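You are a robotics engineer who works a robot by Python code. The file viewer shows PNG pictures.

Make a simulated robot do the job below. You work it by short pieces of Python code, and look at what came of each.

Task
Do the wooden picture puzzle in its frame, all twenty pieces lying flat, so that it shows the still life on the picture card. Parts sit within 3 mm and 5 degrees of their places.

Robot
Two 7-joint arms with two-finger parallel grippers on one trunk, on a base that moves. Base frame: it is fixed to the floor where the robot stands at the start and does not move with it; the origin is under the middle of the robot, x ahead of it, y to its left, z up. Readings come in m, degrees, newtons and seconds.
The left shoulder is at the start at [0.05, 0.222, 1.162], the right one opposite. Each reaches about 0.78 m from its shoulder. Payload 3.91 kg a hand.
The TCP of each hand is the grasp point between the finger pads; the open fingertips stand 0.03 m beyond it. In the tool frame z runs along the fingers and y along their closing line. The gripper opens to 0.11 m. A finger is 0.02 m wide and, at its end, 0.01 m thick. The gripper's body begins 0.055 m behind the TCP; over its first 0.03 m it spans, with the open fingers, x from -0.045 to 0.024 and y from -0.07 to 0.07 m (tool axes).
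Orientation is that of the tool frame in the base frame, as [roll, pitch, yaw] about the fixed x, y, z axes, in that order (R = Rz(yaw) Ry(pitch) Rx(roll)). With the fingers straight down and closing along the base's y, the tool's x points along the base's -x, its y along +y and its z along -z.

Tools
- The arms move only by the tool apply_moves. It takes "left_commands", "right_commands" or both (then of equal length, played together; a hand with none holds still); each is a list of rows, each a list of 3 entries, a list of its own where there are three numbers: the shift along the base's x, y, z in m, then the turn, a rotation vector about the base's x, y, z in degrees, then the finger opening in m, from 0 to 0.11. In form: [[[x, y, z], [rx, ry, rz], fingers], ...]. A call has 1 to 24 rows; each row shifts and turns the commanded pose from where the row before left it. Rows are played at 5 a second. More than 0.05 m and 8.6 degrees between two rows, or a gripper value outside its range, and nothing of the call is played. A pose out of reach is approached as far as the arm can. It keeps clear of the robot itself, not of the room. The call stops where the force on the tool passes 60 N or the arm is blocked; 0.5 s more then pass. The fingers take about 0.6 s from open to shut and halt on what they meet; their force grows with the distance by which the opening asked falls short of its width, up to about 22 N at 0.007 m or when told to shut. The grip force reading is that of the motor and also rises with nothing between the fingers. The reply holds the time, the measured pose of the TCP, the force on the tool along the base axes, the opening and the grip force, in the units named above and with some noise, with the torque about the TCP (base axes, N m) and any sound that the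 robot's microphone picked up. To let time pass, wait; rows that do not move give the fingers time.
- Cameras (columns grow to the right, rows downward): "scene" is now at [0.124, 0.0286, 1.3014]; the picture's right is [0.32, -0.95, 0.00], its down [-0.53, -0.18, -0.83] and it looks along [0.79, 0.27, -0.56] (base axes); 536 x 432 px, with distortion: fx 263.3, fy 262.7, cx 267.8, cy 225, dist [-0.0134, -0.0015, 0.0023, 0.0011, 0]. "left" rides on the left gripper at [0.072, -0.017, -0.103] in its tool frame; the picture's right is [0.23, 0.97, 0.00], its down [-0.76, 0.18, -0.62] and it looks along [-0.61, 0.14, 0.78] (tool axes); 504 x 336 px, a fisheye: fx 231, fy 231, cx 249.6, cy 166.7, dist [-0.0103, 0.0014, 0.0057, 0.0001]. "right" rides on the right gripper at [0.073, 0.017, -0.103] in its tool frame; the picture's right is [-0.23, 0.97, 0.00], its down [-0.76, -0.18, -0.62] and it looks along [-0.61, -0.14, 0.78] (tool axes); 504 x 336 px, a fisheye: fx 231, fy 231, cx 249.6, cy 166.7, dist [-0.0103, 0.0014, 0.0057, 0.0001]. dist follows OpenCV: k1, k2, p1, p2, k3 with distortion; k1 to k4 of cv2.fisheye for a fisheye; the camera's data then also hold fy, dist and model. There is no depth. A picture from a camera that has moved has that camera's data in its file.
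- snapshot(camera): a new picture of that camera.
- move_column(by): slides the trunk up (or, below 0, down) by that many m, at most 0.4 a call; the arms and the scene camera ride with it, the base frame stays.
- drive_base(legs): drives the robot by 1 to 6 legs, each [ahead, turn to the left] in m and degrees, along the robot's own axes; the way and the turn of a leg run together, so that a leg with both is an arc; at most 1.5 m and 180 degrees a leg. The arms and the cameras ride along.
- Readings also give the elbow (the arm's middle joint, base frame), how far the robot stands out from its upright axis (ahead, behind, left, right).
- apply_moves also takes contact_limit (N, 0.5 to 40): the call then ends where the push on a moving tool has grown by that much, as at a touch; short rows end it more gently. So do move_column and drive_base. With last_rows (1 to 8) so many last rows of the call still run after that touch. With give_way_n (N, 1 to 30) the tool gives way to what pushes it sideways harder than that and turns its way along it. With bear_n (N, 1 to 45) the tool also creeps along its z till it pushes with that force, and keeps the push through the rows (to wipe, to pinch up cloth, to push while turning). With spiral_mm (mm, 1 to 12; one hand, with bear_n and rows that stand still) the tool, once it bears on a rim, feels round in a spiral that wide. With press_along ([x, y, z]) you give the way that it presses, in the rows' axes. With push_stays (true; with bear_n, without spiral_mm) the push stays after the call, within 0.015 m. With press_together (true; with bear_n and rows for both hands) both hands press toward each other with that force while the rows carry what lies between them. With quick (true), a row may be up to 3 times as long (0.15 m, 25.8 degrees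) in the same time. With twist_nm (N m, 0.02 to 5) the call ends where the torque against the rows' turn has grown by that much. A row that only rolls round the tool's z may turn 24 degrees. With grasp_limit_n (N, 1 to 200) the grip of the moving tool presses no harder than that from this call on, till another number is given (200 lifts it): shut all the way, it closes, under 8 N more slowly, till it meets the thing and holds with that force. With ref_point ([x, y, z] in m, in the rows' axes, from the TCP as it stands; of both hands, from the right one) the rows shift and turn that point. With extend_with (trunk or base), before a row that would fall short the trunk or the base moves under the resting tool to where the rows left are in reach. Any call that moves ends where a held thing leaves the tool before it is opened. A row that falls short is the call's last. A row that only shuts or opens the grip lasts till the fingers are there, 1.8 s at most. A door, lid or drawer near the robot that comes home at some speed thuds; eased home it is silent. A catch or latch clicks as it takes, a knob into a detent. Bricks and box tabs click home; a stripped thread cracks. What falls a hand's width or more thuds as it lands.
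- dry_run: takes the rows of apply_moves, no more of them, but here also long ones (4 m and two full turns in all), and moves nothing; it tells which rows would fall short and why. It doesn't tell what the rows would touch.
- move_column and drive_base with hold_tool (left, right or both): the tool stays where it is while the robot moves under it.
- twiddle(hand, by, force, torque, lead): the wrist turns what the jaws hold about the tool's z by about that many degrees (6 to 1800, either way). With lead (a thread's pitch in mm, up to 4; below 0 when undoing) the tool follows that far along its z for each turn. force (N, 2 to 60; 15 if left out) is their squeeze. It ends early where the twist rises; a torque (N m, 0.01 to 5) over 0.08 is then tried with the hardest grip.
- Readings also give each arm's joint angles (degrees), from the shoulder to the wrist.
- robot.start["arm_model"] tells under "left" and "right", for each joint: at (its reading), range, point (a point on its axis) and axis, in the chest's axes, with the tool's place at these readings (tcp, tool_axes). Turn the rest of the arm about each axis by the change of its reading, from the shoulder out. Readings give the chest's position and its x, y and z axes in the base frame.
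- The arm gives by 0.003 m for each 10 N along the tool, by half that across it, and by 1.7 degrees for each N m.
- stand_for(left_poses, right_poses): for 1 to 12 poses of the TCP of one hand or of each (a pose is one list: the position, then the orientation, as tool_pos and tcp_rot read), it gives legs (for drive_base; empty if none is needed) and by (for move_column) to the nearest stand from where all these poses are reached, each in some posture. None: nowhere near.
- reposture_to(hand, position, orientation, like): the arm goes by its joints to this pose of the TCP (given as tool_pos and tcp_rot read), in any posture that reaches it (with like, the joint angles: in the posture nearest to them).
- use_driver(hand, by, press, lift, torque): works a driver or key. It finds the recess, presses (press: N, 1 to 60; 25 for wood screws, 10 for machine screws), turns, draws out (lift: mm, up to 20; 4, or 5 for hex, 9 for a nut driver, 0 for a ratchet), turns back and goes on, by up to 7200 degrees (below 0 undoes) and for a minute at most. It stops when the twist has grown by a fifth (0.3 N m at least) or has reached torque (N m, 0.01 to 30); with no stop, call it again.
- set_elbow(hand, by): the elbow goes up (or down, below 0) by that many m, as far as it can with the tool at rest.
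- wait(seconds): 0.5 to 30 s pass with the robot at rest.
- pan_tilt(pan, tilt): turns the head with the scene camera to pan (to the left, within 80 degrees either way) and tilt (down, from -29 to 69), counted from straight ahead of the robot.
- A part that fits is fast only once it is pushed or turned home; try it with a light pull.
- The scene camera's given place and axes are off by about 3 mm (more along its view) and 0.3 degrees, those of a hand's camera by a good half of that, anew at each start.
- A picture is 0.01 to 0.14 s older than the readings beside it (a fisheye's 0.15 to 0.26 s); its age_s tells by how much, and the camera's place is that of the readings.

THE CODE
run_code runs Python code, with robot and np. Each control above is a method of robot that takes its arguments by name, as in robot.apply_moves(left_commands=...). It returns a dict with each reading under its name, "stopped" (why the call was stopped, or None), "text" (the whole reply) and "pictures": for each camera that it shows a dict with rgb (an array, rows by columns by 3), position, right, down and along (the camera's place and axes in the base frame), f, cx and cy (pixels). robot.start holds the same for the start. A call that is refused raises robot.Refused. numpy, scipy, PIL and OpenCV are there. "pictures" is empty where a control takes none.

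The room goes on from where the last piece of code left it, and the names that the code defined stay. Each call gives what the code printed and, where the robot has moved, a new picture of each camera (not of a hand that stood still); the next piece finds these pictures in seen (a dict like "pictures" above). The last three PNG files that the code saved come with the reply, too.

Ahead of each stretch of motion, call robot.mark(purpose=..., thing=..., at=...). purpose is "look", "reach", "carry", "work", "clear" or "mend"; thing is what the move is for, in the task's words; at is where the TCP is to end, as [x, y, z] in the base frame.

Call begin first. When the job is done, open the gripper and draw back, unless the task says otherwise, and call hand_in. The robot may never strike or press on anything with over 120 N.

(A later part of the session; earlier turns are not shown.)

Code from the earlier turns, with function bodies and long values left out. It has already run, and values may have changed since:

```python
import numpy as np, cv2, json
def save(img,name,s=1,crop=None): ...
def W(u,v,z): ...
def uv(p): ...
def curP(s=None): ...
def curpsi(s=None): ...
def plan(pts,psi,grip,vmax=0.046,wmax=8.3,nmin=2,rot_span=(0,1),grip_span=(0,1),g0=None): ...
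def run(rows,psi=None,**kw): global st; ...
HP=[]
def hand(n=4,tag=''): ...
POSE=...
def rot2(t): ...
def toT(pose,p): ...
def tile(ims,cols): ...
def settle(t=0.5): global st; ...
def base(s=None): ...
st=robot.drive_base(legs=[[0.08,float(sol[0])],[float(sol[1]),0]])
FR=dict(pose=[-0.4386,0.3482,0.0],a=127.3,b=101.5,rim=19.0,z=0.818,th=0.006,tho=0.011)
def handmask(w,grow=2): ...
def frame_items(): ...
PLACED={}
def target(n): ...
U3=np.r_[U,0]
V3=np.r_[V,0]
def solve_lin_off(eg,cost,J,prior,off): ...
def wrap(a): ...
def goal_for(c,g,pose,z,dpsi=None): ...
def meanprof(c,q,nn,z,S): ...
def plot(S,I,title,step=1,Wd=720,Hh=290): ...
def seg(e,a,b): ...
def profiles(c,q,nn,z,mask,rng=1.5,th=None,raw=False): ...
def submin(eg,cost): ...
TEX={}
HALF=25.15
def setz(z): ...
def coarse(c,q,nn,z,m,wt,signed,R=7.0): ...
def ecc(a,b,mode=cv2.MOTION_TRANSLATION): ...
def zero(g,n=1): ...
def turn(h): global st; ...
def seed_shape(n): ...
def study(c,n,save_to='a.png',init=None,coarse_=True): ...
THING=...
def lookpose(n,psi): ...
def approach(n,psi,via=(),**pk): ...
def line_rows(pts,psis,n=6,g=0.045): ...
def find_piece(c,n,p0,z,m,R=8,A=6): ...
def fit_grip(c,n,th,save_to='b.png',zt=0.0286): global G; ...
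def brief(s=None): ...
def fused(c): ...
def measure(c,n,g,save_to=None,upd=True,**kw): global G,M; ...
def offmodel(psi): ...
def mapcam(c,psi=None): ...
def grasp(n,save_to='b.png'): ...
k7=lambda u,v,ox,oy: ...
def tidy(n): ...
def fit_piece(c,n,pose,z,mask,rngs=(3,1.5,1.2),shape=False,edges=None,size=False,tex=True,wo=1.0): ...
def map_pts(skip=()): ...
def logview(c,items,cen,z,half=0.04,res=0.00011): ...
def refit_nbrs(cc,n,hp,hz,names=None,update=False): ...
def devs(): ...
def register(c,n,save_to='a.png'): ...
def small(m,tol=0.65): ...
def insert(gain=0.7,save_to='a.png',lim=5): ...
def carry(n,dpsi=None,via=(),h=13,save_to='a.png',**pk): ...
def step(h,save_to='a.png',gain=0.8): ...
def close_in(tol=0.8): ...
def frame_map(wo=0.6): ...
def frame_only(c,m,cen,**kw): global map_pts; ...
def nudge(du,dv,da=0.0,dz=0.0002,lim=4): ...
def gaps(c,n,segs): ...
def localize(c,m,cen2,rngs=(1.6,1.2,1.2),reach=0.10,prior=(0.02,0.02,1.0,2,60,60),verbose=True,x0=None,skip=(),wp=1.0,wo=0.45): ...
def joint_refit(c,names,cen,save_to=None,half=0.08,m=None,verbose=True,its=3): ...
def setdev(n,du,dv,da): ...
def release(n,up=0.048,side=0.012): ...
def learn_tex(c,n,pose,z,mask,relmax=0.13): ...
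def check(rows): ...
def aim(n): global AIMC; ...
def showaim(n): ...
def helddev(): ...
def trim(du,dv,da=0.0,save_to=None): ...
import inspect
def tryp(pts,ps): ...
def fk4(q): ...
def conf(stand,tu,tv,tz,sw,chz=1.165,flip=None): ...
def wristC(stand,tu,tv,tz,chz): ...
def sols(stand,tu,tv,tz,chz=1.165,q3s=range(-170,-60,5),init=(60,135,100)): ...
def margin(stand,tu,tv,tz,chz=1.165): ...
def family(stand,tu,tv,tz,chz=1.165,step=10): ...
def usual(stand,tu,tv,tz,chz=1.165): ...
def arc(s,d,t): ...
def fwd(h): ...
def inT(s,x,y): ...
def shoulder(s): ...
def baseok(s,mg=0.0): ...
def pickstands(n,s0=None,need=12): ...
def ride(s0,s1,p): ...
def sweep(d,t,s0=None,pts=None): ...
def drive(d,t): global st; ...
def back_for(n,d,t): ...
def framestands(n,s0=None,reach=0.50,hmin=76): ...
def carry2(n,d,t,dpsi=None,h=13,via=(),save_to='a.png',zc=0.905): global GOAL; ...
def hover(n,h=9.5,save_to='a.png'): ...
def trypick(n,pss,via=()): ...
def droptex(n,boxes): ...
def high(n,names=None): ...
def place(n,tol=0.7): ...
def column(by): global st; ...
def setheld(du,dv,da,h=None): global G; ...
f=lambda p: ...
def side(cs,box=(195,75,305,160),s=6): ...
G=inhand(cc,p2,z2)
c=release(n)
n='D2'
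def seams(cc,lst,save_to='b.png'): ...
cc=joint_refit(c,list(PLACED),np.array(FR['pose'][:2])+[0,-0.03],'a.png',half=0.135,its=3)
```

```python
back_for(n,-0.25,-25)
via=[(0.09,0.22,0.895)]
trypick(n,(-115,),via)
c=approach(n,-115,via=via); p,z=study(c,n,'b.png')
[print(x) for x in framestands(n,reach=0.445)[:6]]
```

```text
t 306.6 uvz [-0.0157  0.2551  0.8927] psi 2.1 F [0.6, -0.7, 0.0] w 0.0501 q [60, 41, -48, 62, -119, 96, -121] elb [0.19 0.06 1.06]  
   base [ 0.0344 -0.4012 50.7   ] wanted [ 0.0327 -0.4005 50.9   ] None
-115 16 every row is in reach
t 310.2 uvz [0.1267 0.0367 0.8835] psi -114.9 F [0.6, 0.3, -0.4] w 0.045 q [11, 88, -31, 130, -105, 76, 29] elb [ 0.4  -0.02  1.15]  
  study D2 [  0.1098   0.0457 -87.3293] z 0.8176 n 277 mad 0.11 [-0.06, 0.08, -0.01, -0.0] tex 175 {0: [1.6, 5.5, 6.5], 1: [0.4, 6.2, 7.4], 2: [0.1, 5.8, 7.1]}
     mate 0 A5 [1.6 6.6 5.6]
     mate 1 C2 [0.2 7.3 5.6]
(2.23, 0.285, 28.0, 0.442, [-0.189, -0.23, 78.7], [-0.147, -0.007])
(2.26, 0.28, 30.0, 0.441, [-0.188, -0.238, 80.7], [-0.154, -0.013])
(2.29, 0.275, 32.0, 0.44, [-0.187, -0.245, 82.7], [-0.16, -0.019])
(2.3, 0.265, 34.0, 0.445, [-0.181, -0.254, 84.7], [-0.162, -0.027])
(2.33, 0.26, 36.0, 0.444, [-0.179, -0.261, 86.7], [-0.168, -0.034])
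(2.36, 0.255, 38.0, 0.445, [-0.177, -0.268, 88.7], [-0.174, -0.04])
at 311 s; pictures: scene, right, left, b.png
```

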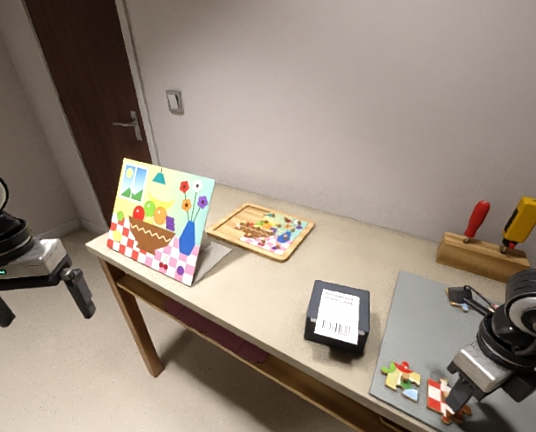

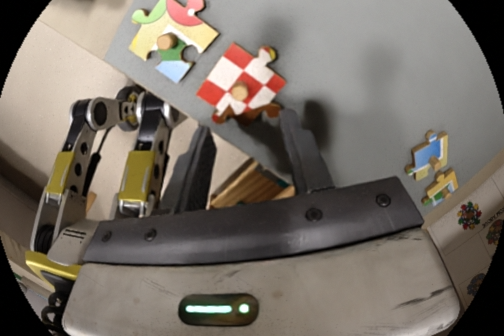

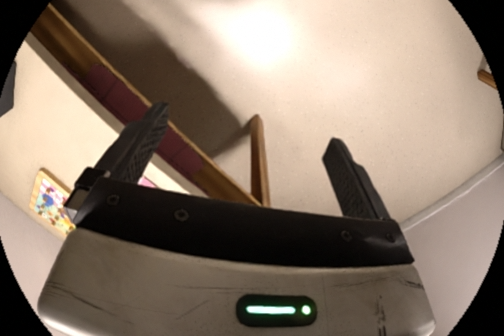

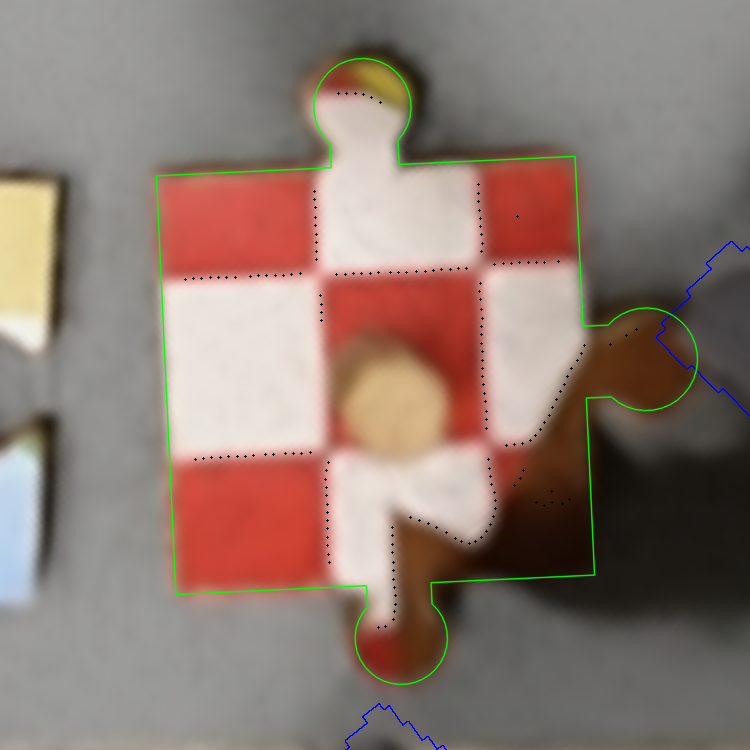

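```python
droptex(n,[(530,485,575,510),(510,208,525,222),(600,320,645,350)])
def carry2(n,d,t,dpsi=None,h=13,via=(),zc=0.905,off=(0,0),dry=False):
    global GOAL
    tg=aim(n); _,psi=goal_for(HP[-1],G,tg,FR['z'],dpsi); c=mapcam(HP[-1],psi); goal,psi=goal_for(c,G,tg,FR['z']+h*1e-3,dpsi); GOAL=(goal,psi)
    s0=base(); s1=arc(s0,d,t); q=ride(s1,s0,uv(goal)+np.array(off)); p0=curP()
    rows=plan([p0+[0,0,0.06]]+[np.array(W(*v)) for v in via]+[np.array(W(q[0],q[1],zc))],psi-t,0.0,g0=0.0,rot_span=(0.06,1))
    tx=check(rows); print('  to',np.round(q,3),'psi',round(psi,1),len(rows),tx)
    if tx!='every row is in reach': raise RuntimeError('not in reach')
    path=np.array([ride(s0,arc(s0,d*f,t*f),q) for f in np.linspace(0,1,41)])
    dp=np.hypot(np.maximum(np.maximum(-0.175-path[:,0],path[:,0]+0.03),0),np.maximum(path[:,1]-0.17,0)).min()
    print('  printer clearance of hand axis %.3f'%dp,'max v %.3f'%path[:,1].max(),'end stand',np.round(s1,3),'shoulder',np.round(shoulder(s1),3))
    assert dp>0.06 or zc>=0.92
    if dry: return
    robot.mark(purpose="carry",thing=THING[n],at=[float(x) for x in goal-[0,0,h*1e-3]])
    run(rows); print('  elbow ends at',np.round(ride(base(),s1,uv(st['right_elbow'])),3),st['right_elbow'][2]); drive(d,t)
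pg=grasp(n)
carry2(n,0.277,31,zc=0.915,off=(0.005,0.025))
m=high(n,['A5','C2','B4'])
```

```text
tex 165
t 313.5 uvz [0.1158 0.0465 0.8459] psi -115.0 F [0.8, 0.3, 1.5] w 0.0301 q [10, 80, -33, 125, -111, 78, 27] elb [ 0.38 -0.02  1.1 ] stopped in row 8 (right hand): the force on the tool changed by as much as  
  grasp touched True dz -0.4
t 314.4 uvz [0.1157 0.0465 0.8461] psi -115.0 F [-0.3, 0.5, 0.9] w 0.0103 q [10, 80, -33, 125, -111, 78, 27] elb [ 0.38 -0.02  1.1 ]  
  G [ 3.22 -1.93 29.2 ] theta -87.12 half 25.12 n 247 55 mad 0.24 [0.38, 0.21, 0.26, 0.02]
  to [0.058 0.217] psi -28.0 9 every row is in reach
  printer clearance of hand axis 0.077 max v 0.307 end stand [-0.187 -0.241 81.7  ] shoulder [-0.157 -0.016]
t 316.8 uvz [0.053  0.2179 0.916 ] psi -59.0 F [-0.4, -0.1, 0.2] w 0.0103 q [49, 55, -39, 84, -114, 102, -55] elb [0.27 0.04 1.06]  
  elbow ends at [-0.209  0.256] 1.0556
t 319.0 uvz [-0.4853  0.2977  0.9176] psi -28.1 F [0.1, -0.4, -0.5] w 0.0104 q [49, 55, -39, 84, -114, 102, -55] elb [-0.21  0.26  1.06]  
   base [-0.1812 -0.2429 81.7   ] wanted [-0.1869 -0.2413 81.7   ] None
loc [1.9 2.8] [ 1.92  3.03 -1.65 -0.07  0.06 -0.23] sd [0.07 0.05 0.16] A1t:51/-0.32 A4t:56/-0.20 A5:19/0.58 A5t:44/0.02 B3t:70/-0.20 C2:72/-0.03 C2t:37/0.26 C3t:22/-0.12 D3:18/0.05 D3t:15/0.04 D4:35/-0.18 D4t:58/0.04 F1:63/0.44 F2:116/0.00 F3:51/-0.14 F4:20/-0.12 F5:32/-0.07 F6:51/-0.18 F7:73/0.32
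  shift [ 0.09 -0.13 -0.32] half 25.13 n 246 55 | ERR [ 6.12 25.23 -0.52] height 71.01
  shift [ 0.05 -0.07 -0.16] half 25.12 n 246 55 | ERR [ 6.15 25.2  -0.6 ] height 71.01
     nbr A5 moved [-0.28  0.23  0.42] dev [-0.13  0.53 -0.08] n 180 43 [0.06, None, 0.42, 0.0]
     nbr C2 moved [ 0.45  0.15 -0.19] dev [ 0.8   1.15 -0.59] n 122 34 [None, 0.4, 0.16, 0.09]
     nbr B4 moved [0. 0. 0.] dev [ 0.6   1.   -1.35] n 0 0 None
aim [ 0.09  0.66 -0.13] clearance 0.61
at 319 s; pictures: scene, right, left, b.png, a.png
```

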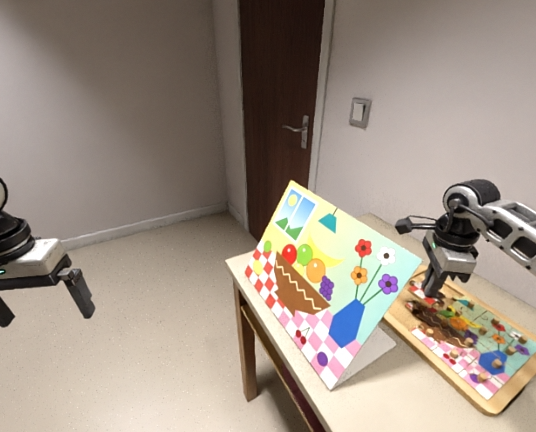

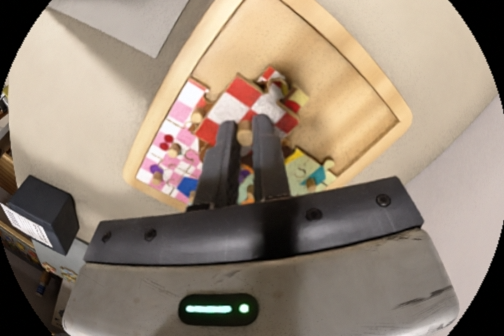

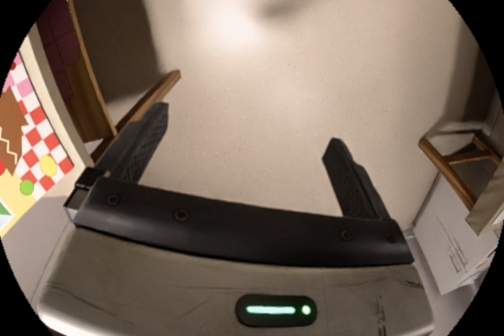

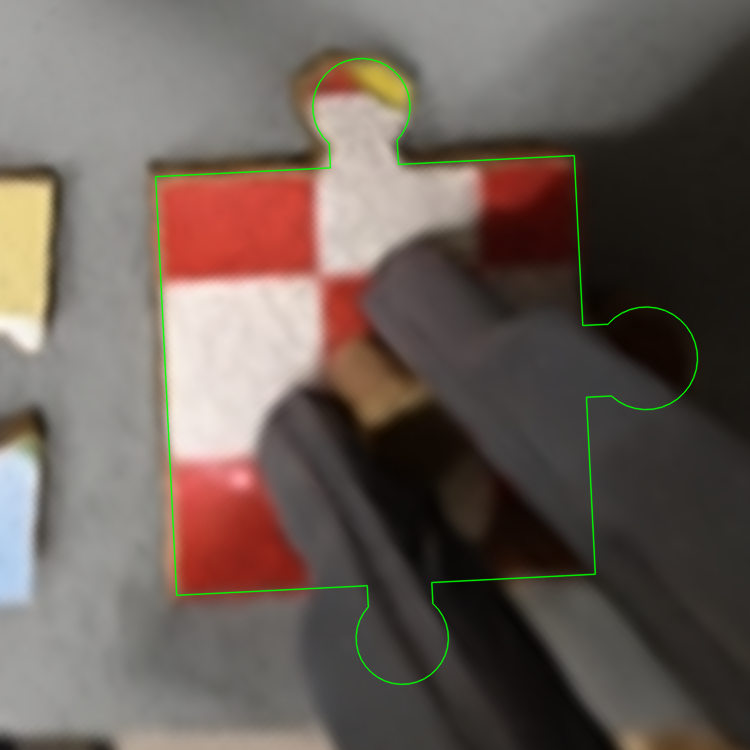

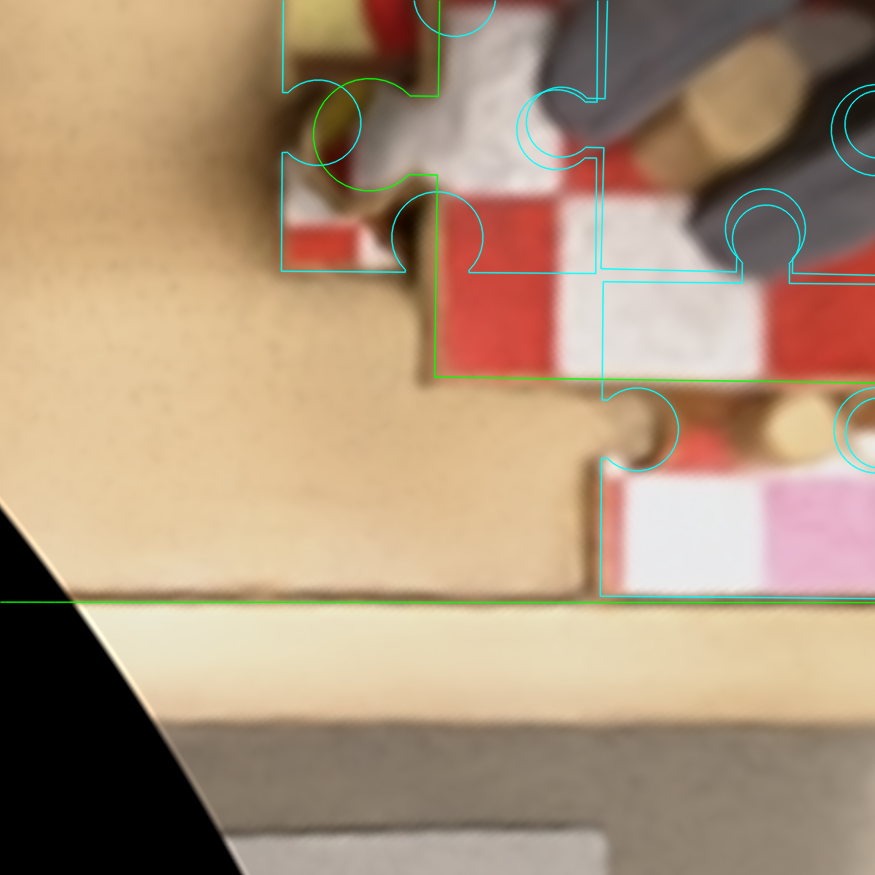

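```python
m=hover(n); print('  dev',helddev()); refit_nbrs(m['cc'],n,m['p'],m['hz'],['A5','C2','B4']); showaim(n)
save(logview(m['cc'],frame_items()[:1]+[(a,b,FR['z'],(0,255,255)) for a,b in PLACED.items()]+[(n,m['p'],m['hz'])],np.array(target(n)[:2])+[0.005,0.005],FR['z'],half=0.05,res=0.00012),'b.png')
```

```text
t 321.6 uvz [-0.4923  0.2722  0.8568] psi -27.7 F [-0.5, 0.5, 0.0] w 0.0104 q [42, 53, -42, 84, -117, 94, -52] elb [-0.2   0.25  1.04]  
  reading-goal [-0.7 -0.2  0.7]
loc [2.4 3.6] [ 2.5   3.8  -1.56 -0.02 -0.07 -0.07] sd [0.07 0.08 0.14] A4t:27/-0.42 A5t:23/-0.63 C2:70/0.08 C2t:61/0.03 F1:12/1.17 F2:133/0.00 F3:34/-0.07 F6:62/-0.29 F7:76/0.15
  shift [ 0.3  -0.31 -0.83] half 25.32 n 246 55 | ERR [ 0.89 -0.66 -0.87] height 10.15
  dev [ 0.99  0.   -1.  ]
     nbr A5 moved [-0.25  0.71  0.23] dev [-0.1   1.01 -0.27] n 114 22 [0.13, None, None, -0.04]
     nbr C2 moved [-0.07  0.07 -0.32] dev [ 0.28  1.07 -0.72] n 209 61 [0.2, -0.09, 0.15, None]
     nbr B4 moved [-1.63  0.25 -1.41] dev [-1.03  1.25 -2.76] n 39 10 [None, None, -0.03, None]
aim [ 0.09  0.66 -0.13] clearance 0.61
at 322 s; pictures: scene, right, a.png, b.png
```

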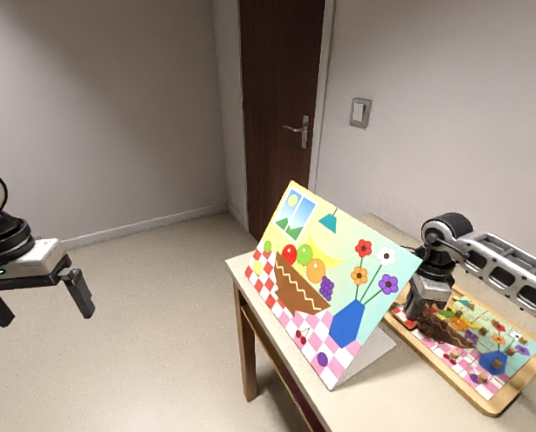

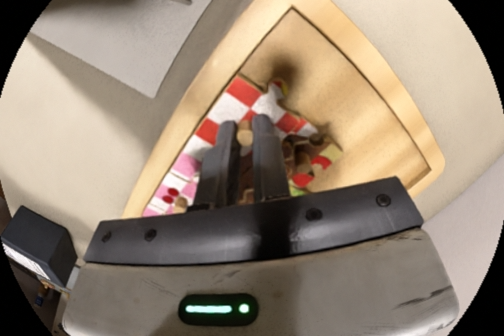

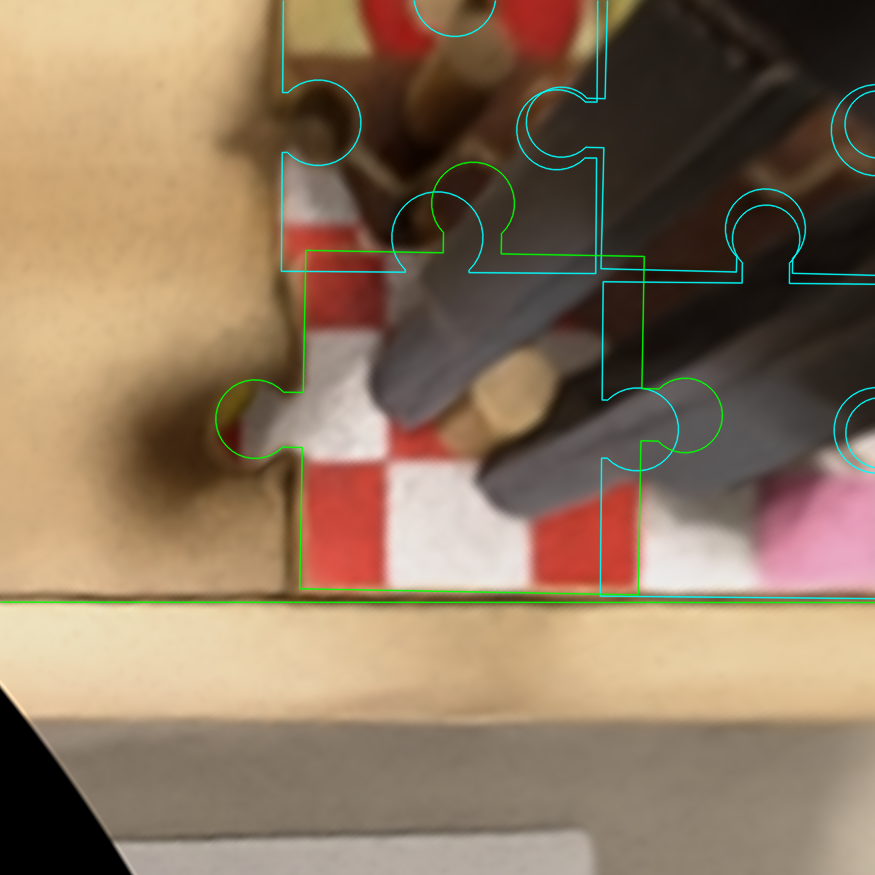

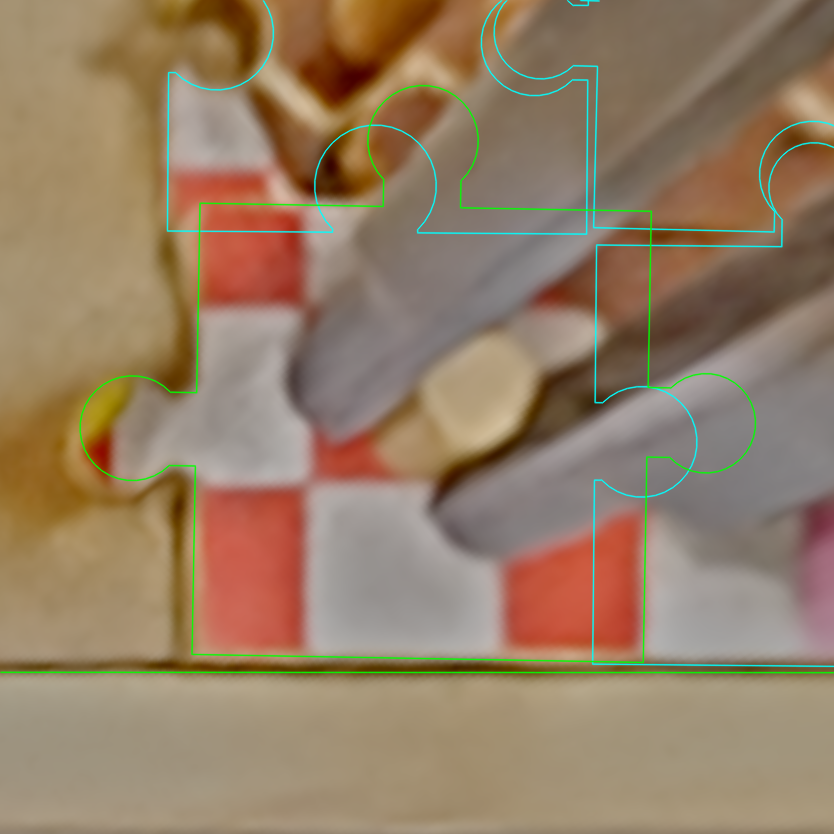

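```python
def texfit(m,show=True):
    n=m['n']; cc=m['cc']; t=np.array(target(n)); f=lambda p:np.round((np.array(p)-t)*[1e3,1e3,1],2); mk=handmask(0.011,1)
    pa,ia=fit_piece(cc,n,m['p'],m['hz'],mk,rngs=(1.5,1.2,1.0),edges=[]); pb,ib=fit_piece(cc,n,pa,m['hz'],mk,rngs=(1.2,1.0),edges=[],size=True)
    pc,ic=fit_piece(cc,n,pa,m['hz'],mk,rngs=(1.2,1.0),wo=0.25)
    print('  tex',f(pa),ia['n'],ia['mad'],'| sized',f(pb),ib['half'],'| mixed',f(pc),ic['per']); return pa,pb,pc
pa,pb,pc=texfit(m)
im=logview(m['cc'],[(n,pa,m['hz'])],pa,m['hz'],half=0.04,res=0.0001)
for q in toT(pa,TEX[n][0]): cv2.circle(im,(int((q[0]-pa[0]+0.04)/0.0001),int((pa[1]+0.04-q[1])/0.0001)),1,(0,0,0),-1)
save(im,'a.png')
seams(m['cc'],[('A5',3,-12,8),('A4',3,-20,0),('D5',3,-15,15),('C2',2,9,22)])
```

```text
tex [ 0.81  0.25 -0.29] 55 0.05 | sized [ 0.81  0.25 -0.29] 25.15 | mixed [ 0.82  0.2  -0.37] [0.05, 0.1, 0.38, 0.66]
at 322 s; pictures: a.png, b.png
```

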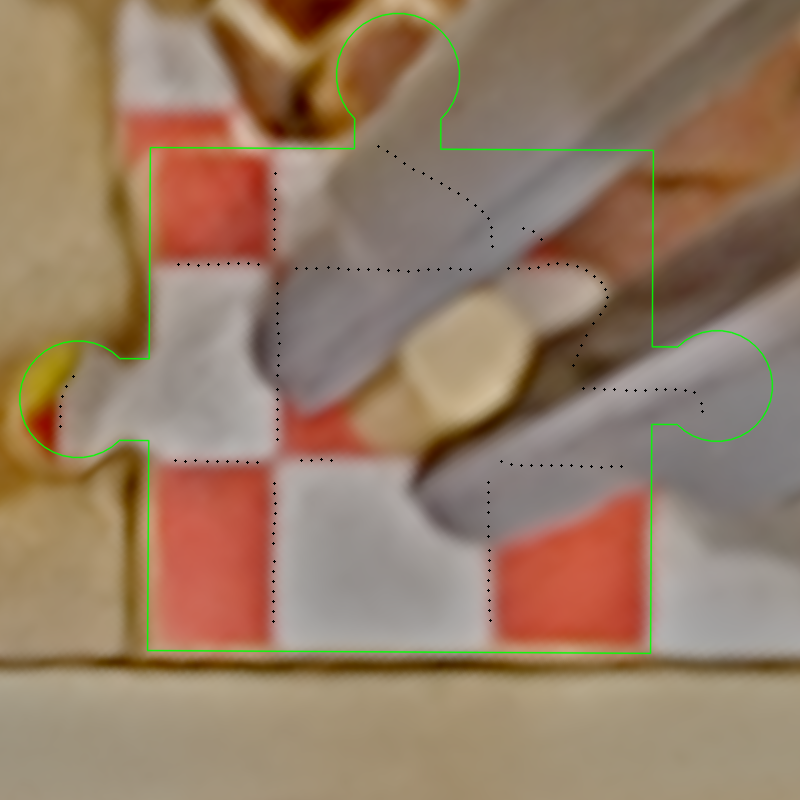

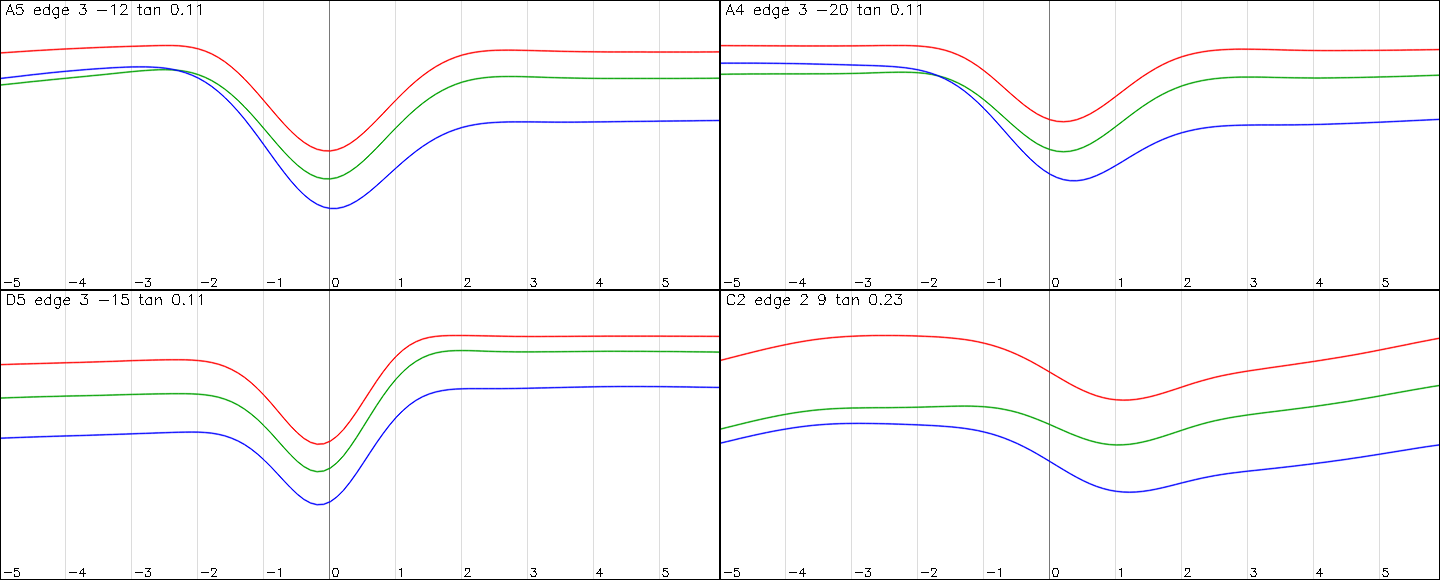

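```python
src=inspect.getsource(measure).replace("size=True,rngs=(1.5,1.2))","size=True,rngs=(1.5,1.2),wo=WO[0])"); WO=[0.25]; exec(src)
setdev('A5',0.0,0.7,-0.3); setdev('C2',0.33,1.05,-0.55); setdev('A4',0.45,0.15,0.0)
setheld(0.81,0.25,-0.3); m=measure(HP[-1],n,G,None); showaim(n); print(helddev())
m=step(7.8); print(helddev())
if small(m,0.8): m=insert(0.75); print('  dev',helddev()); refit_nbrs(m['cc'],n,m['p'],m['hz'])
```

```text
loc [2.5 3.6] [ 2.49  3.79 -1.48 -0.02 -0.08 -0.12] sd [0.07 0.07 0.14] A4t:27/-0.28 A5t:23/-0.42 C2:70/0.09 C2t:64/0.05 F1:12/1.20 F2:133/-0.00 F3:34/-0.06 F6:62/-0.29 F7:76/0.17
  shift [ 0.11 -0.12 -0.28] half 25.25 n 246 55 | ERR [ 0.83 -0.6  -0.38] height 10.24
aim [ 0.02  0.78 -0.07] clearance 0.68
[ 0.84  0.19 -0.45]
t 322.9 uvz [-0.4933  0.2725  0.8532] psi -27.2 F [-0.9, 0.1, 0.5] w 0.0104 q [43, 53, -42, 84, -117, 94, -53] elb [-0.21  0.25  1.04]  
loc [2.2 4. ] [ 2.22  4.41 -0.44  0.02 -0.06 -0.1 ] sd [0.07 0.07 0.14] A4t:24/-0.18 A5t:23/-0.80 C2:61/0.09 C2t:57/0.04 F1:9/1.14 F2:133/-0.02 F3:36/-0.02 F6:62/-0.24 F7:75/0.09
  shift [-0.04  0.06  0.12] half 25.18 n 246 55 | ERR [-0.77  0.98  0.19] height 7.81
  asked [-0.68  0.48 -2.44] got [-1.6   1.58 -2.42]
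[-0.76  1.77  0.12]
at 323 s; pictures: scene, a.png
```

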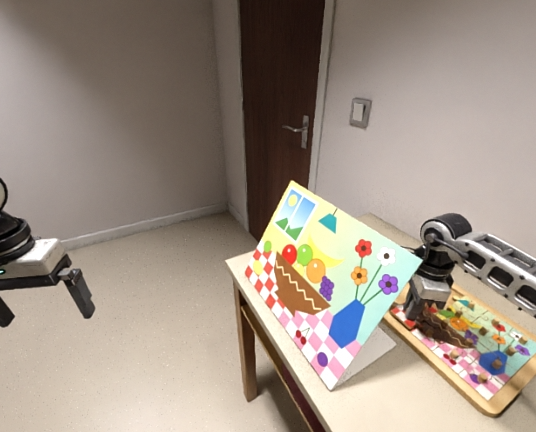

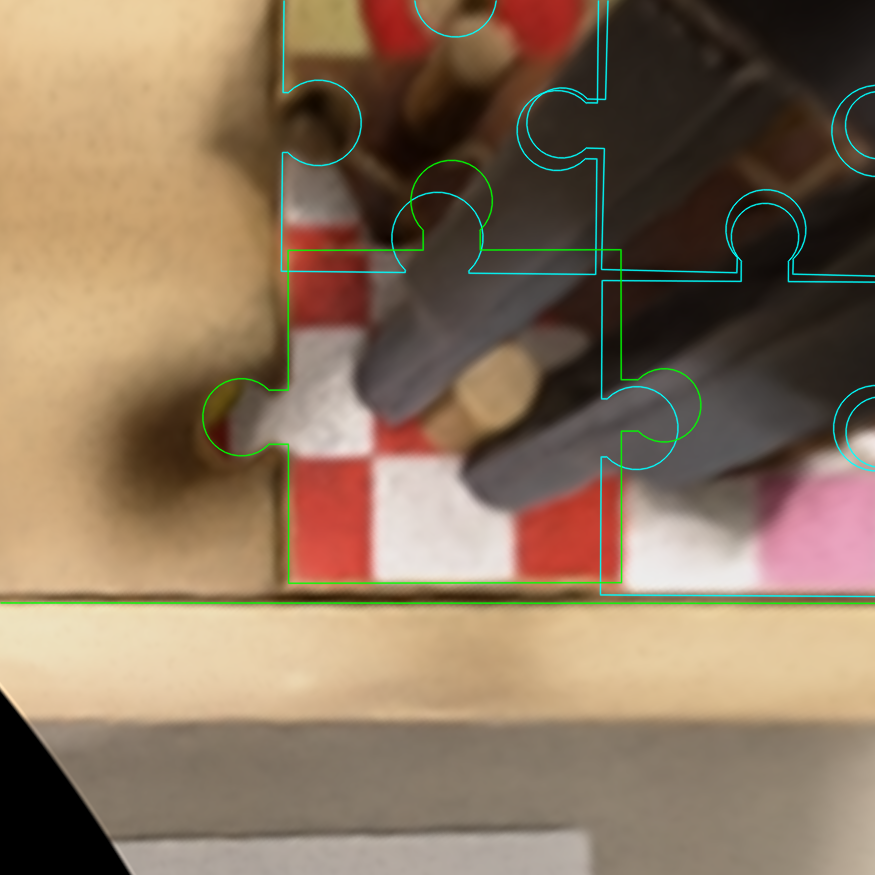

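```python
m=insert(0.8); print('  dev',helddev()); refit_nbrs(m['cc'],n,m['p'],m['hz'])
```

```text
t 325.3 uvz [-0.4934  0.2735  0.8443] psi -27.2 F [0.2, -0.7, 4.0] w 0.0104 q [42, 52, -42, 83, -118, 92, -53] elb [-0.21  0.25  1.03]  
  sank 9.0 of 7.8
loc [3.  3.3] [ 2.96  3.3   0.16 -0.05  0.08  0.04] sd [0.07 0.08 0.12] A4t:23/-0.05 A5t:31/-0.02 C2:55/0.48 C2t:64/-0.05 F1:10/0.21 F2:133/0.08 F3:32/-0.04 F6:62/-0.03 F7:70/0.17
  shift [0.04 0.02 0.28] half 25.22 n 246 55 | ERR [0.27 0.29 0.26] height -0.69
  F [-0.6, -1.0, 5.2] blocked False
  dev [0.29 1.07 0.19]
     nbr A5 moved [ 0.14  0.62 -0.06] dev [ 0.14  1.32 -0.36] n 131 29 [0.07, 0.31, None, -0.02]
     nbr C2 moved [-0.22  0.06 -0.41] dev [ 0.11  1.11 -0.96] n 179 64 [None, 0.14, 0.46, None]
at 326 s; pictures: scene, right, a.png
```

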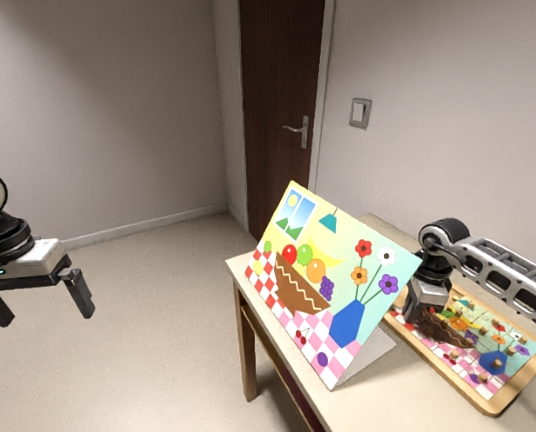

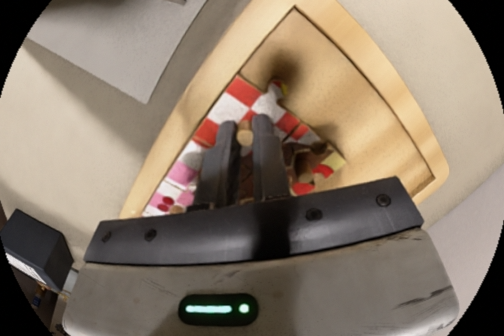

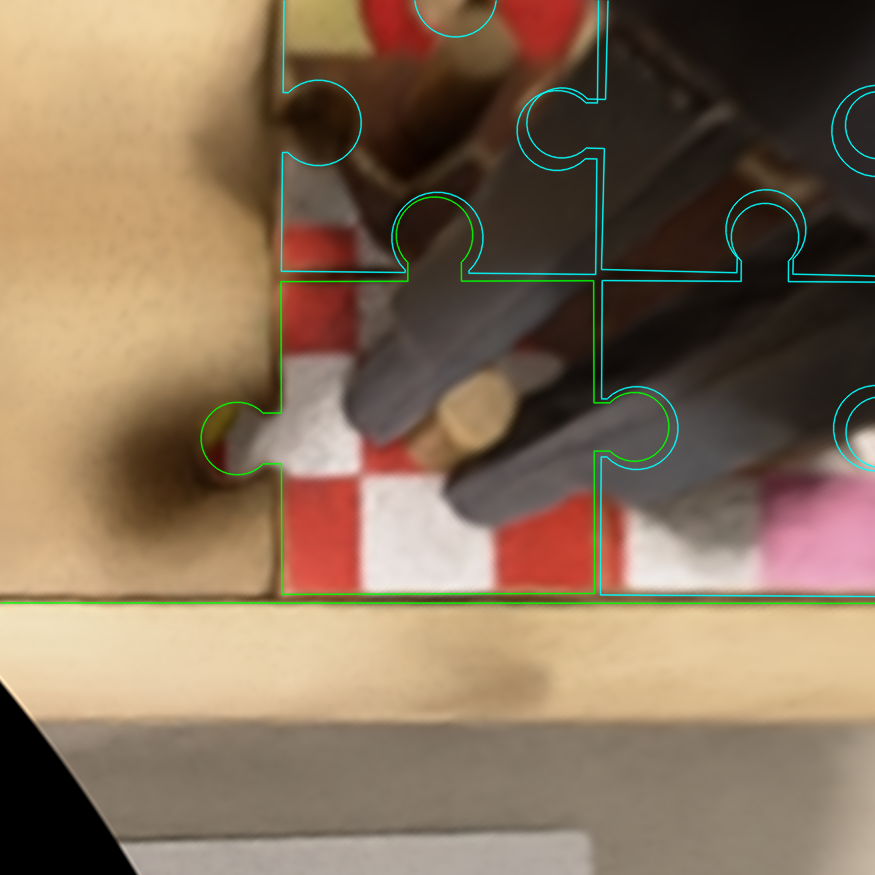

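```python
m=trim(-0.1,-1.5,0.0,'a.png'); refit_nbrs(m['cc'],n,m['p'],m['hz']); print(st['right_mean force'])
```

```text
t 326.5 uvz [-0.4929  0.272   0.8434] psi -27.3 F [2.7, 0.1, 4.3] w 0.0104 q [42, 52, -42, 83, -118, 92, -53] elb [-0.2   0.24  1.03]  
loc [3.2 4.3] [ 2.84  3.62  1.05 -0.07  0.2   0.19] sd [0.07 0.08 0.12] A4t:23/0.30 A5t:30/0.24 C2:55/0.27 C2t:66/-0.11 F1:10/-1.19 F2:133/0.05 F3:32/-0.01 F6:62/0.13 F7:70/0.21
  shift [-0.03  0.09  0.32] half 25.15 n 247 55 | ERR [ 0.17 -0.43  0.33] height -0.22
  dev [0.19 0.35 0.26]
     nbr A5 moved [0.4  0.3  0.19] dev [ 0.4   1.   -0.11] n 137 30 [0.12, 0.46, None, -0.02]
     nbr C2 moved [-0.19  0.01 -0.28] dev [ 0.14  1.06 -0.83] n 183 68 [None, -0.01, 0.32, None]
[2.51, 1.21, 4.0]
at 327 s; pictures: scene, a.png
```

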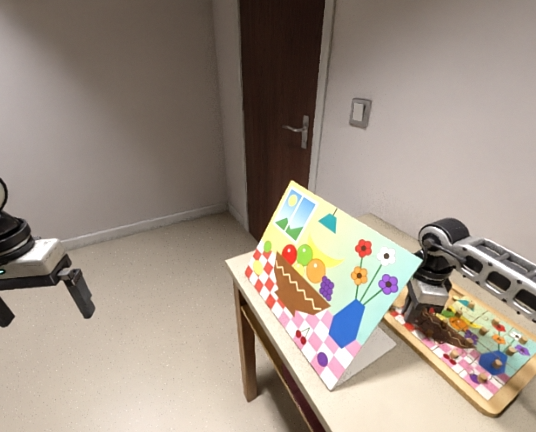

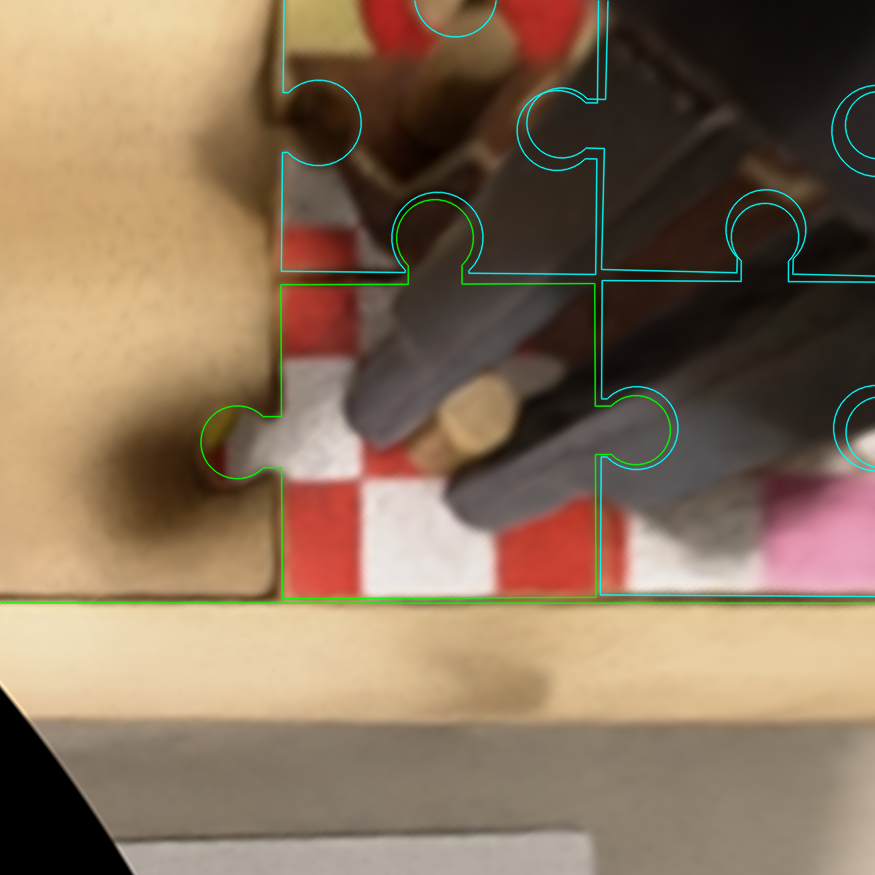

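```python
def release(n,up=0.048,side=0.012,back=0.0):
    p0=curP(); end=p0+[0,0,up]+side*U3+back*V3
    robot.mark(purpose="clear",thing=THING[n],at=[float(x) for x in end])
    rows=zero(0.023)+plan([p0+[0,0,0.035],end],curpsi(),0.05,g0=0.023,vmax=0.028,grip_span=(0.35,1))
    run(rows); settle(); return hand(8,n+' placed')
c=release(n,up=0.065,side=0.012,back=0.04); keepP=dict(PLACED); cc=register(c,n)
n='D1'; [print('  ',x) for x in pickstands(n)[:6]]
```

```text
t 329.4 uvz [-0.4795  0.312   0.9082] psi -27.1 F [0.3, 1.0, 0.0] w 0.05 q [48, 57, -40, 82, -113, 99, -58] elb [-0.2   0.26  1.06]  
loc [2.8 3.8] [ 2.78  3.82 -0.73  0.06  0.07 -0.02] sd [0.09 0.08 0.19] A4t:51/-0.30 A5t:48/-0.36 B1t:34/-0.25 B2t:48/-0.23 B3t:70/0.18 B4t:100/0.05 C2:67/-0.12 C2t:96/-0.01 C3t:45/0.19 D2:35/0.10 D2t:154/0.02 D3:11/0.03 D3t:44/-0.04 F1:63/0.05 F2:102/0.04 F4:17/-0.18 F5:33/0.13 F6:45/-0.10 F7:67/0.03
  dev {'B4': [0.7, 1.27, 0.0], 'A5': [1.02, 0.87, 0.09], 'C2': [0.11, 0.7, -0.51], 'D2': [0.16, 0.36, 0.82]}
   (np.float64(2.0), np.float64(-0.4), 0, 14, [0.193, -0.382, 81.7])
   (np.float64(2.02), np.float64(-0.375), -5, 14, [0.164, -0.388, 76.7])
   (np.float64(2.04), np.float64(-0.35), -10, 15, [0.134, -0.392, 71.7])
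   (np.float64(2.05), np.float64(-0.325), -15, 15, [0.105, -0.394, 66.7])
   (np.float64(2.07), np.float64(-0.3), -20, 15, [0.076, -0.394, 61.7])
   (np.float64(2.09), np.float64(-0.275), -25, 15, [0.048, -0.391, 56.7])
at 330 s; pictures: scene, right, a.png
```

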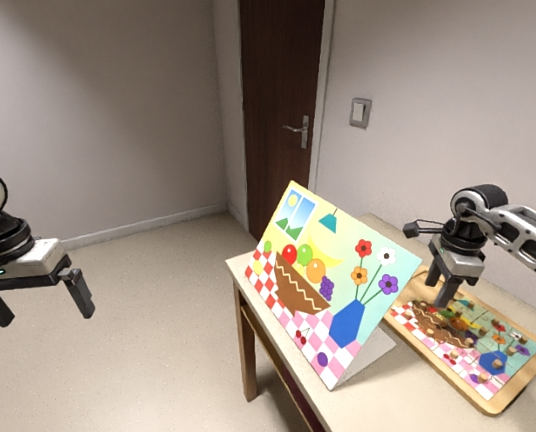

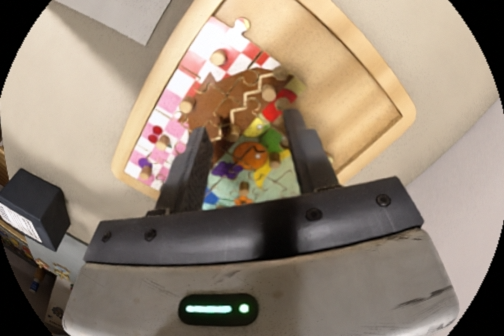

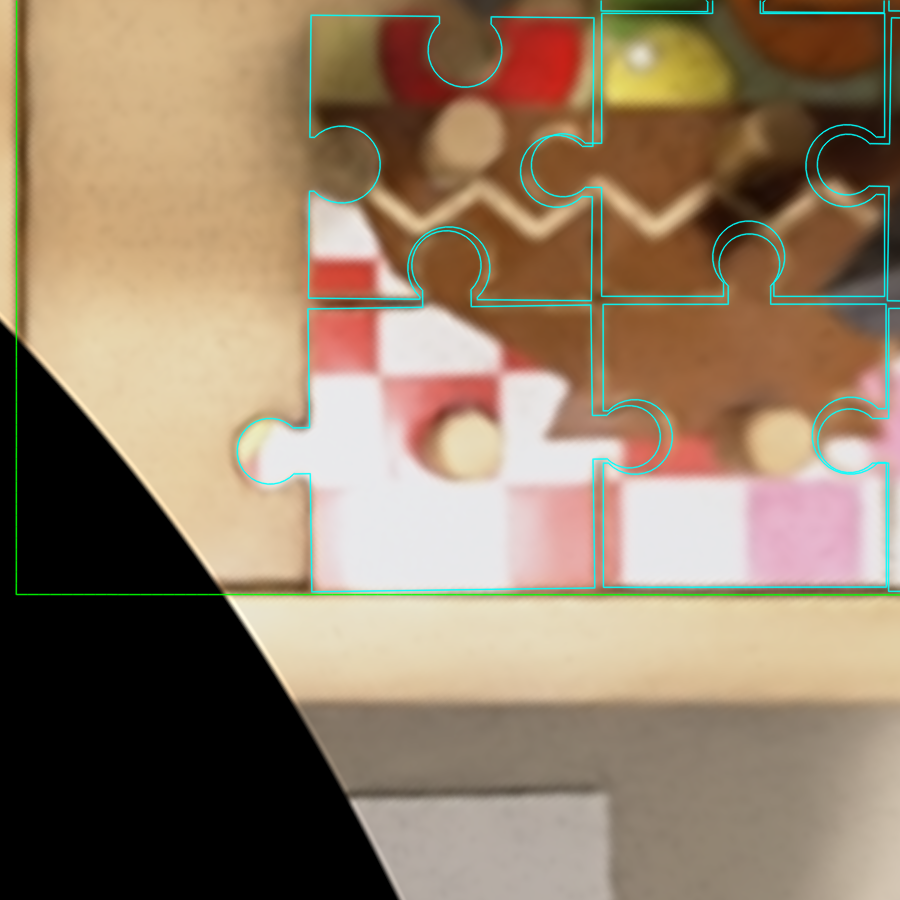

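```python
for b,v in dict(A5=(0.6,0.9,0),B4=(0.7,1.2,-0.4),C2=(0.15,0.85,-0.6),D2=(0.17,0.36,0.5)).items(): setdev(b,*v)
def printer_clear(d,t):
    s0=base(); q=uv(curP()); path=np.array([ride(s0,arc(s0,d*f,t*f),q) for f in np.linspace(0,1,41)])
    return np.hypot(np.maximum(np.maximum(-0.175-path[:,0],path[:,0]+0.03),0),np.maximum(path[:,1]-0.17,0)).min(),path[-1]
print(printer_clear(-0.275,-27),usual(arc(base(),-0.275,-27),*POSE[n][:2],0.885)); sweep(-0.275,-27)
assert printer_clear(-0.275,-27)[0]>0.06
back_for(n,-0.275,-27)
via=[(0.06,0.2,0.905)]
trypick(n,(-155,),via)
c=approach(n,-155,via=via); p,z=study(c,n,'b.png')
[print(x) for x in framestands(n,reach=0.505)[:6]]
```

```text
(np.float64(0.0827278135187075), array([0.0311, 0.2349])) 17
   [-0.119 -0.27  74.95 ] True {'hand': [-0.35, 0.32], 'elb': [-0.08, 0.23], 'left': [-0.64, -0.33]}
   [-0.06  -0.305 68.2  ] True {'hand': [-0.22, 0.3], 'elb': [0.04, 0.18], 'left': [-0.59, -0.3]}
   [-0.005 -0.347 61.45 ] True {'hand': [-0.09, 0.28], 'elb': [0.15, 0.13], 'left': [-0.53, -0.28]}
   [ 0.045 -0.395 54.7  ] True {'hand': [0.03, 0.23], 'elb': [0.26, 0.06], 'left': [-0.47, -0.27]}
t 332.0 uvz [0.0168 0.2419 0.9086] psi -53.8 F [-0.6, -0.1, -0.3] w 0.05 q [48, 57, -40, 82, -113, 99, -58] elb [0.24 0.07 1.06]  
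   base [ 0.0306 -0.3856 54.8   ] wanted [ 0.0446 -0.3945 54.7   ] None
-155 14 every row is in reach
t 336.0 uvz [0.0492 0.0321 0.8814] psi -154.8 F [-0.4, 0.3, -0.3] w 0.0453 q [16, 74, -32, 132, -112, 90, 79] elb [0.34 0.03 1.08]  
  study D1 [  0.0443   0.0456 177.3116] z 0.8182 n 290 mad 0.11 [-0.03, 0.02, 0.03, -0.07] tex 117 {0: [-0.2, 5.7, 6.7], 1: [-2.2, 7.2, 6.2], 2: [-0.3, 7.3, 6.5], 3: [2.0, 5.9, 6.9]}
     mate 0 D3 [-0.2  6.5  5.7]
     mate 3 C2 [2.3 6.6 6. ]
(2.14, 0.28, 26.0, 0.5, [-0.198, -0.23, 80.8], [-0.165, -0.005])
(2.17, 0.275, 28.0, 0.501, [-0.197, -0.237, 82.8], [-0.171, -0.011])
(2.21, 0.27, 30.0, 0.502, [-0.195, -0.244, 84.8], [-0.177, -0.017])
(2.24, 0.265, 32.0, 0.503, [-0.193, -0.25, 86.8], [-0.182, -0.023])
(2.27, 0.26, 34.0, 0.505, [-0.19, -0.257, 88.8], [-0.188, -0.029])
(2.33, 0.26, 36.0, 0.502, [-0.192, -0.261, 90.8], [-0.198, -0.034])
at 337 s; pictures: scene, right, left, b.png
```

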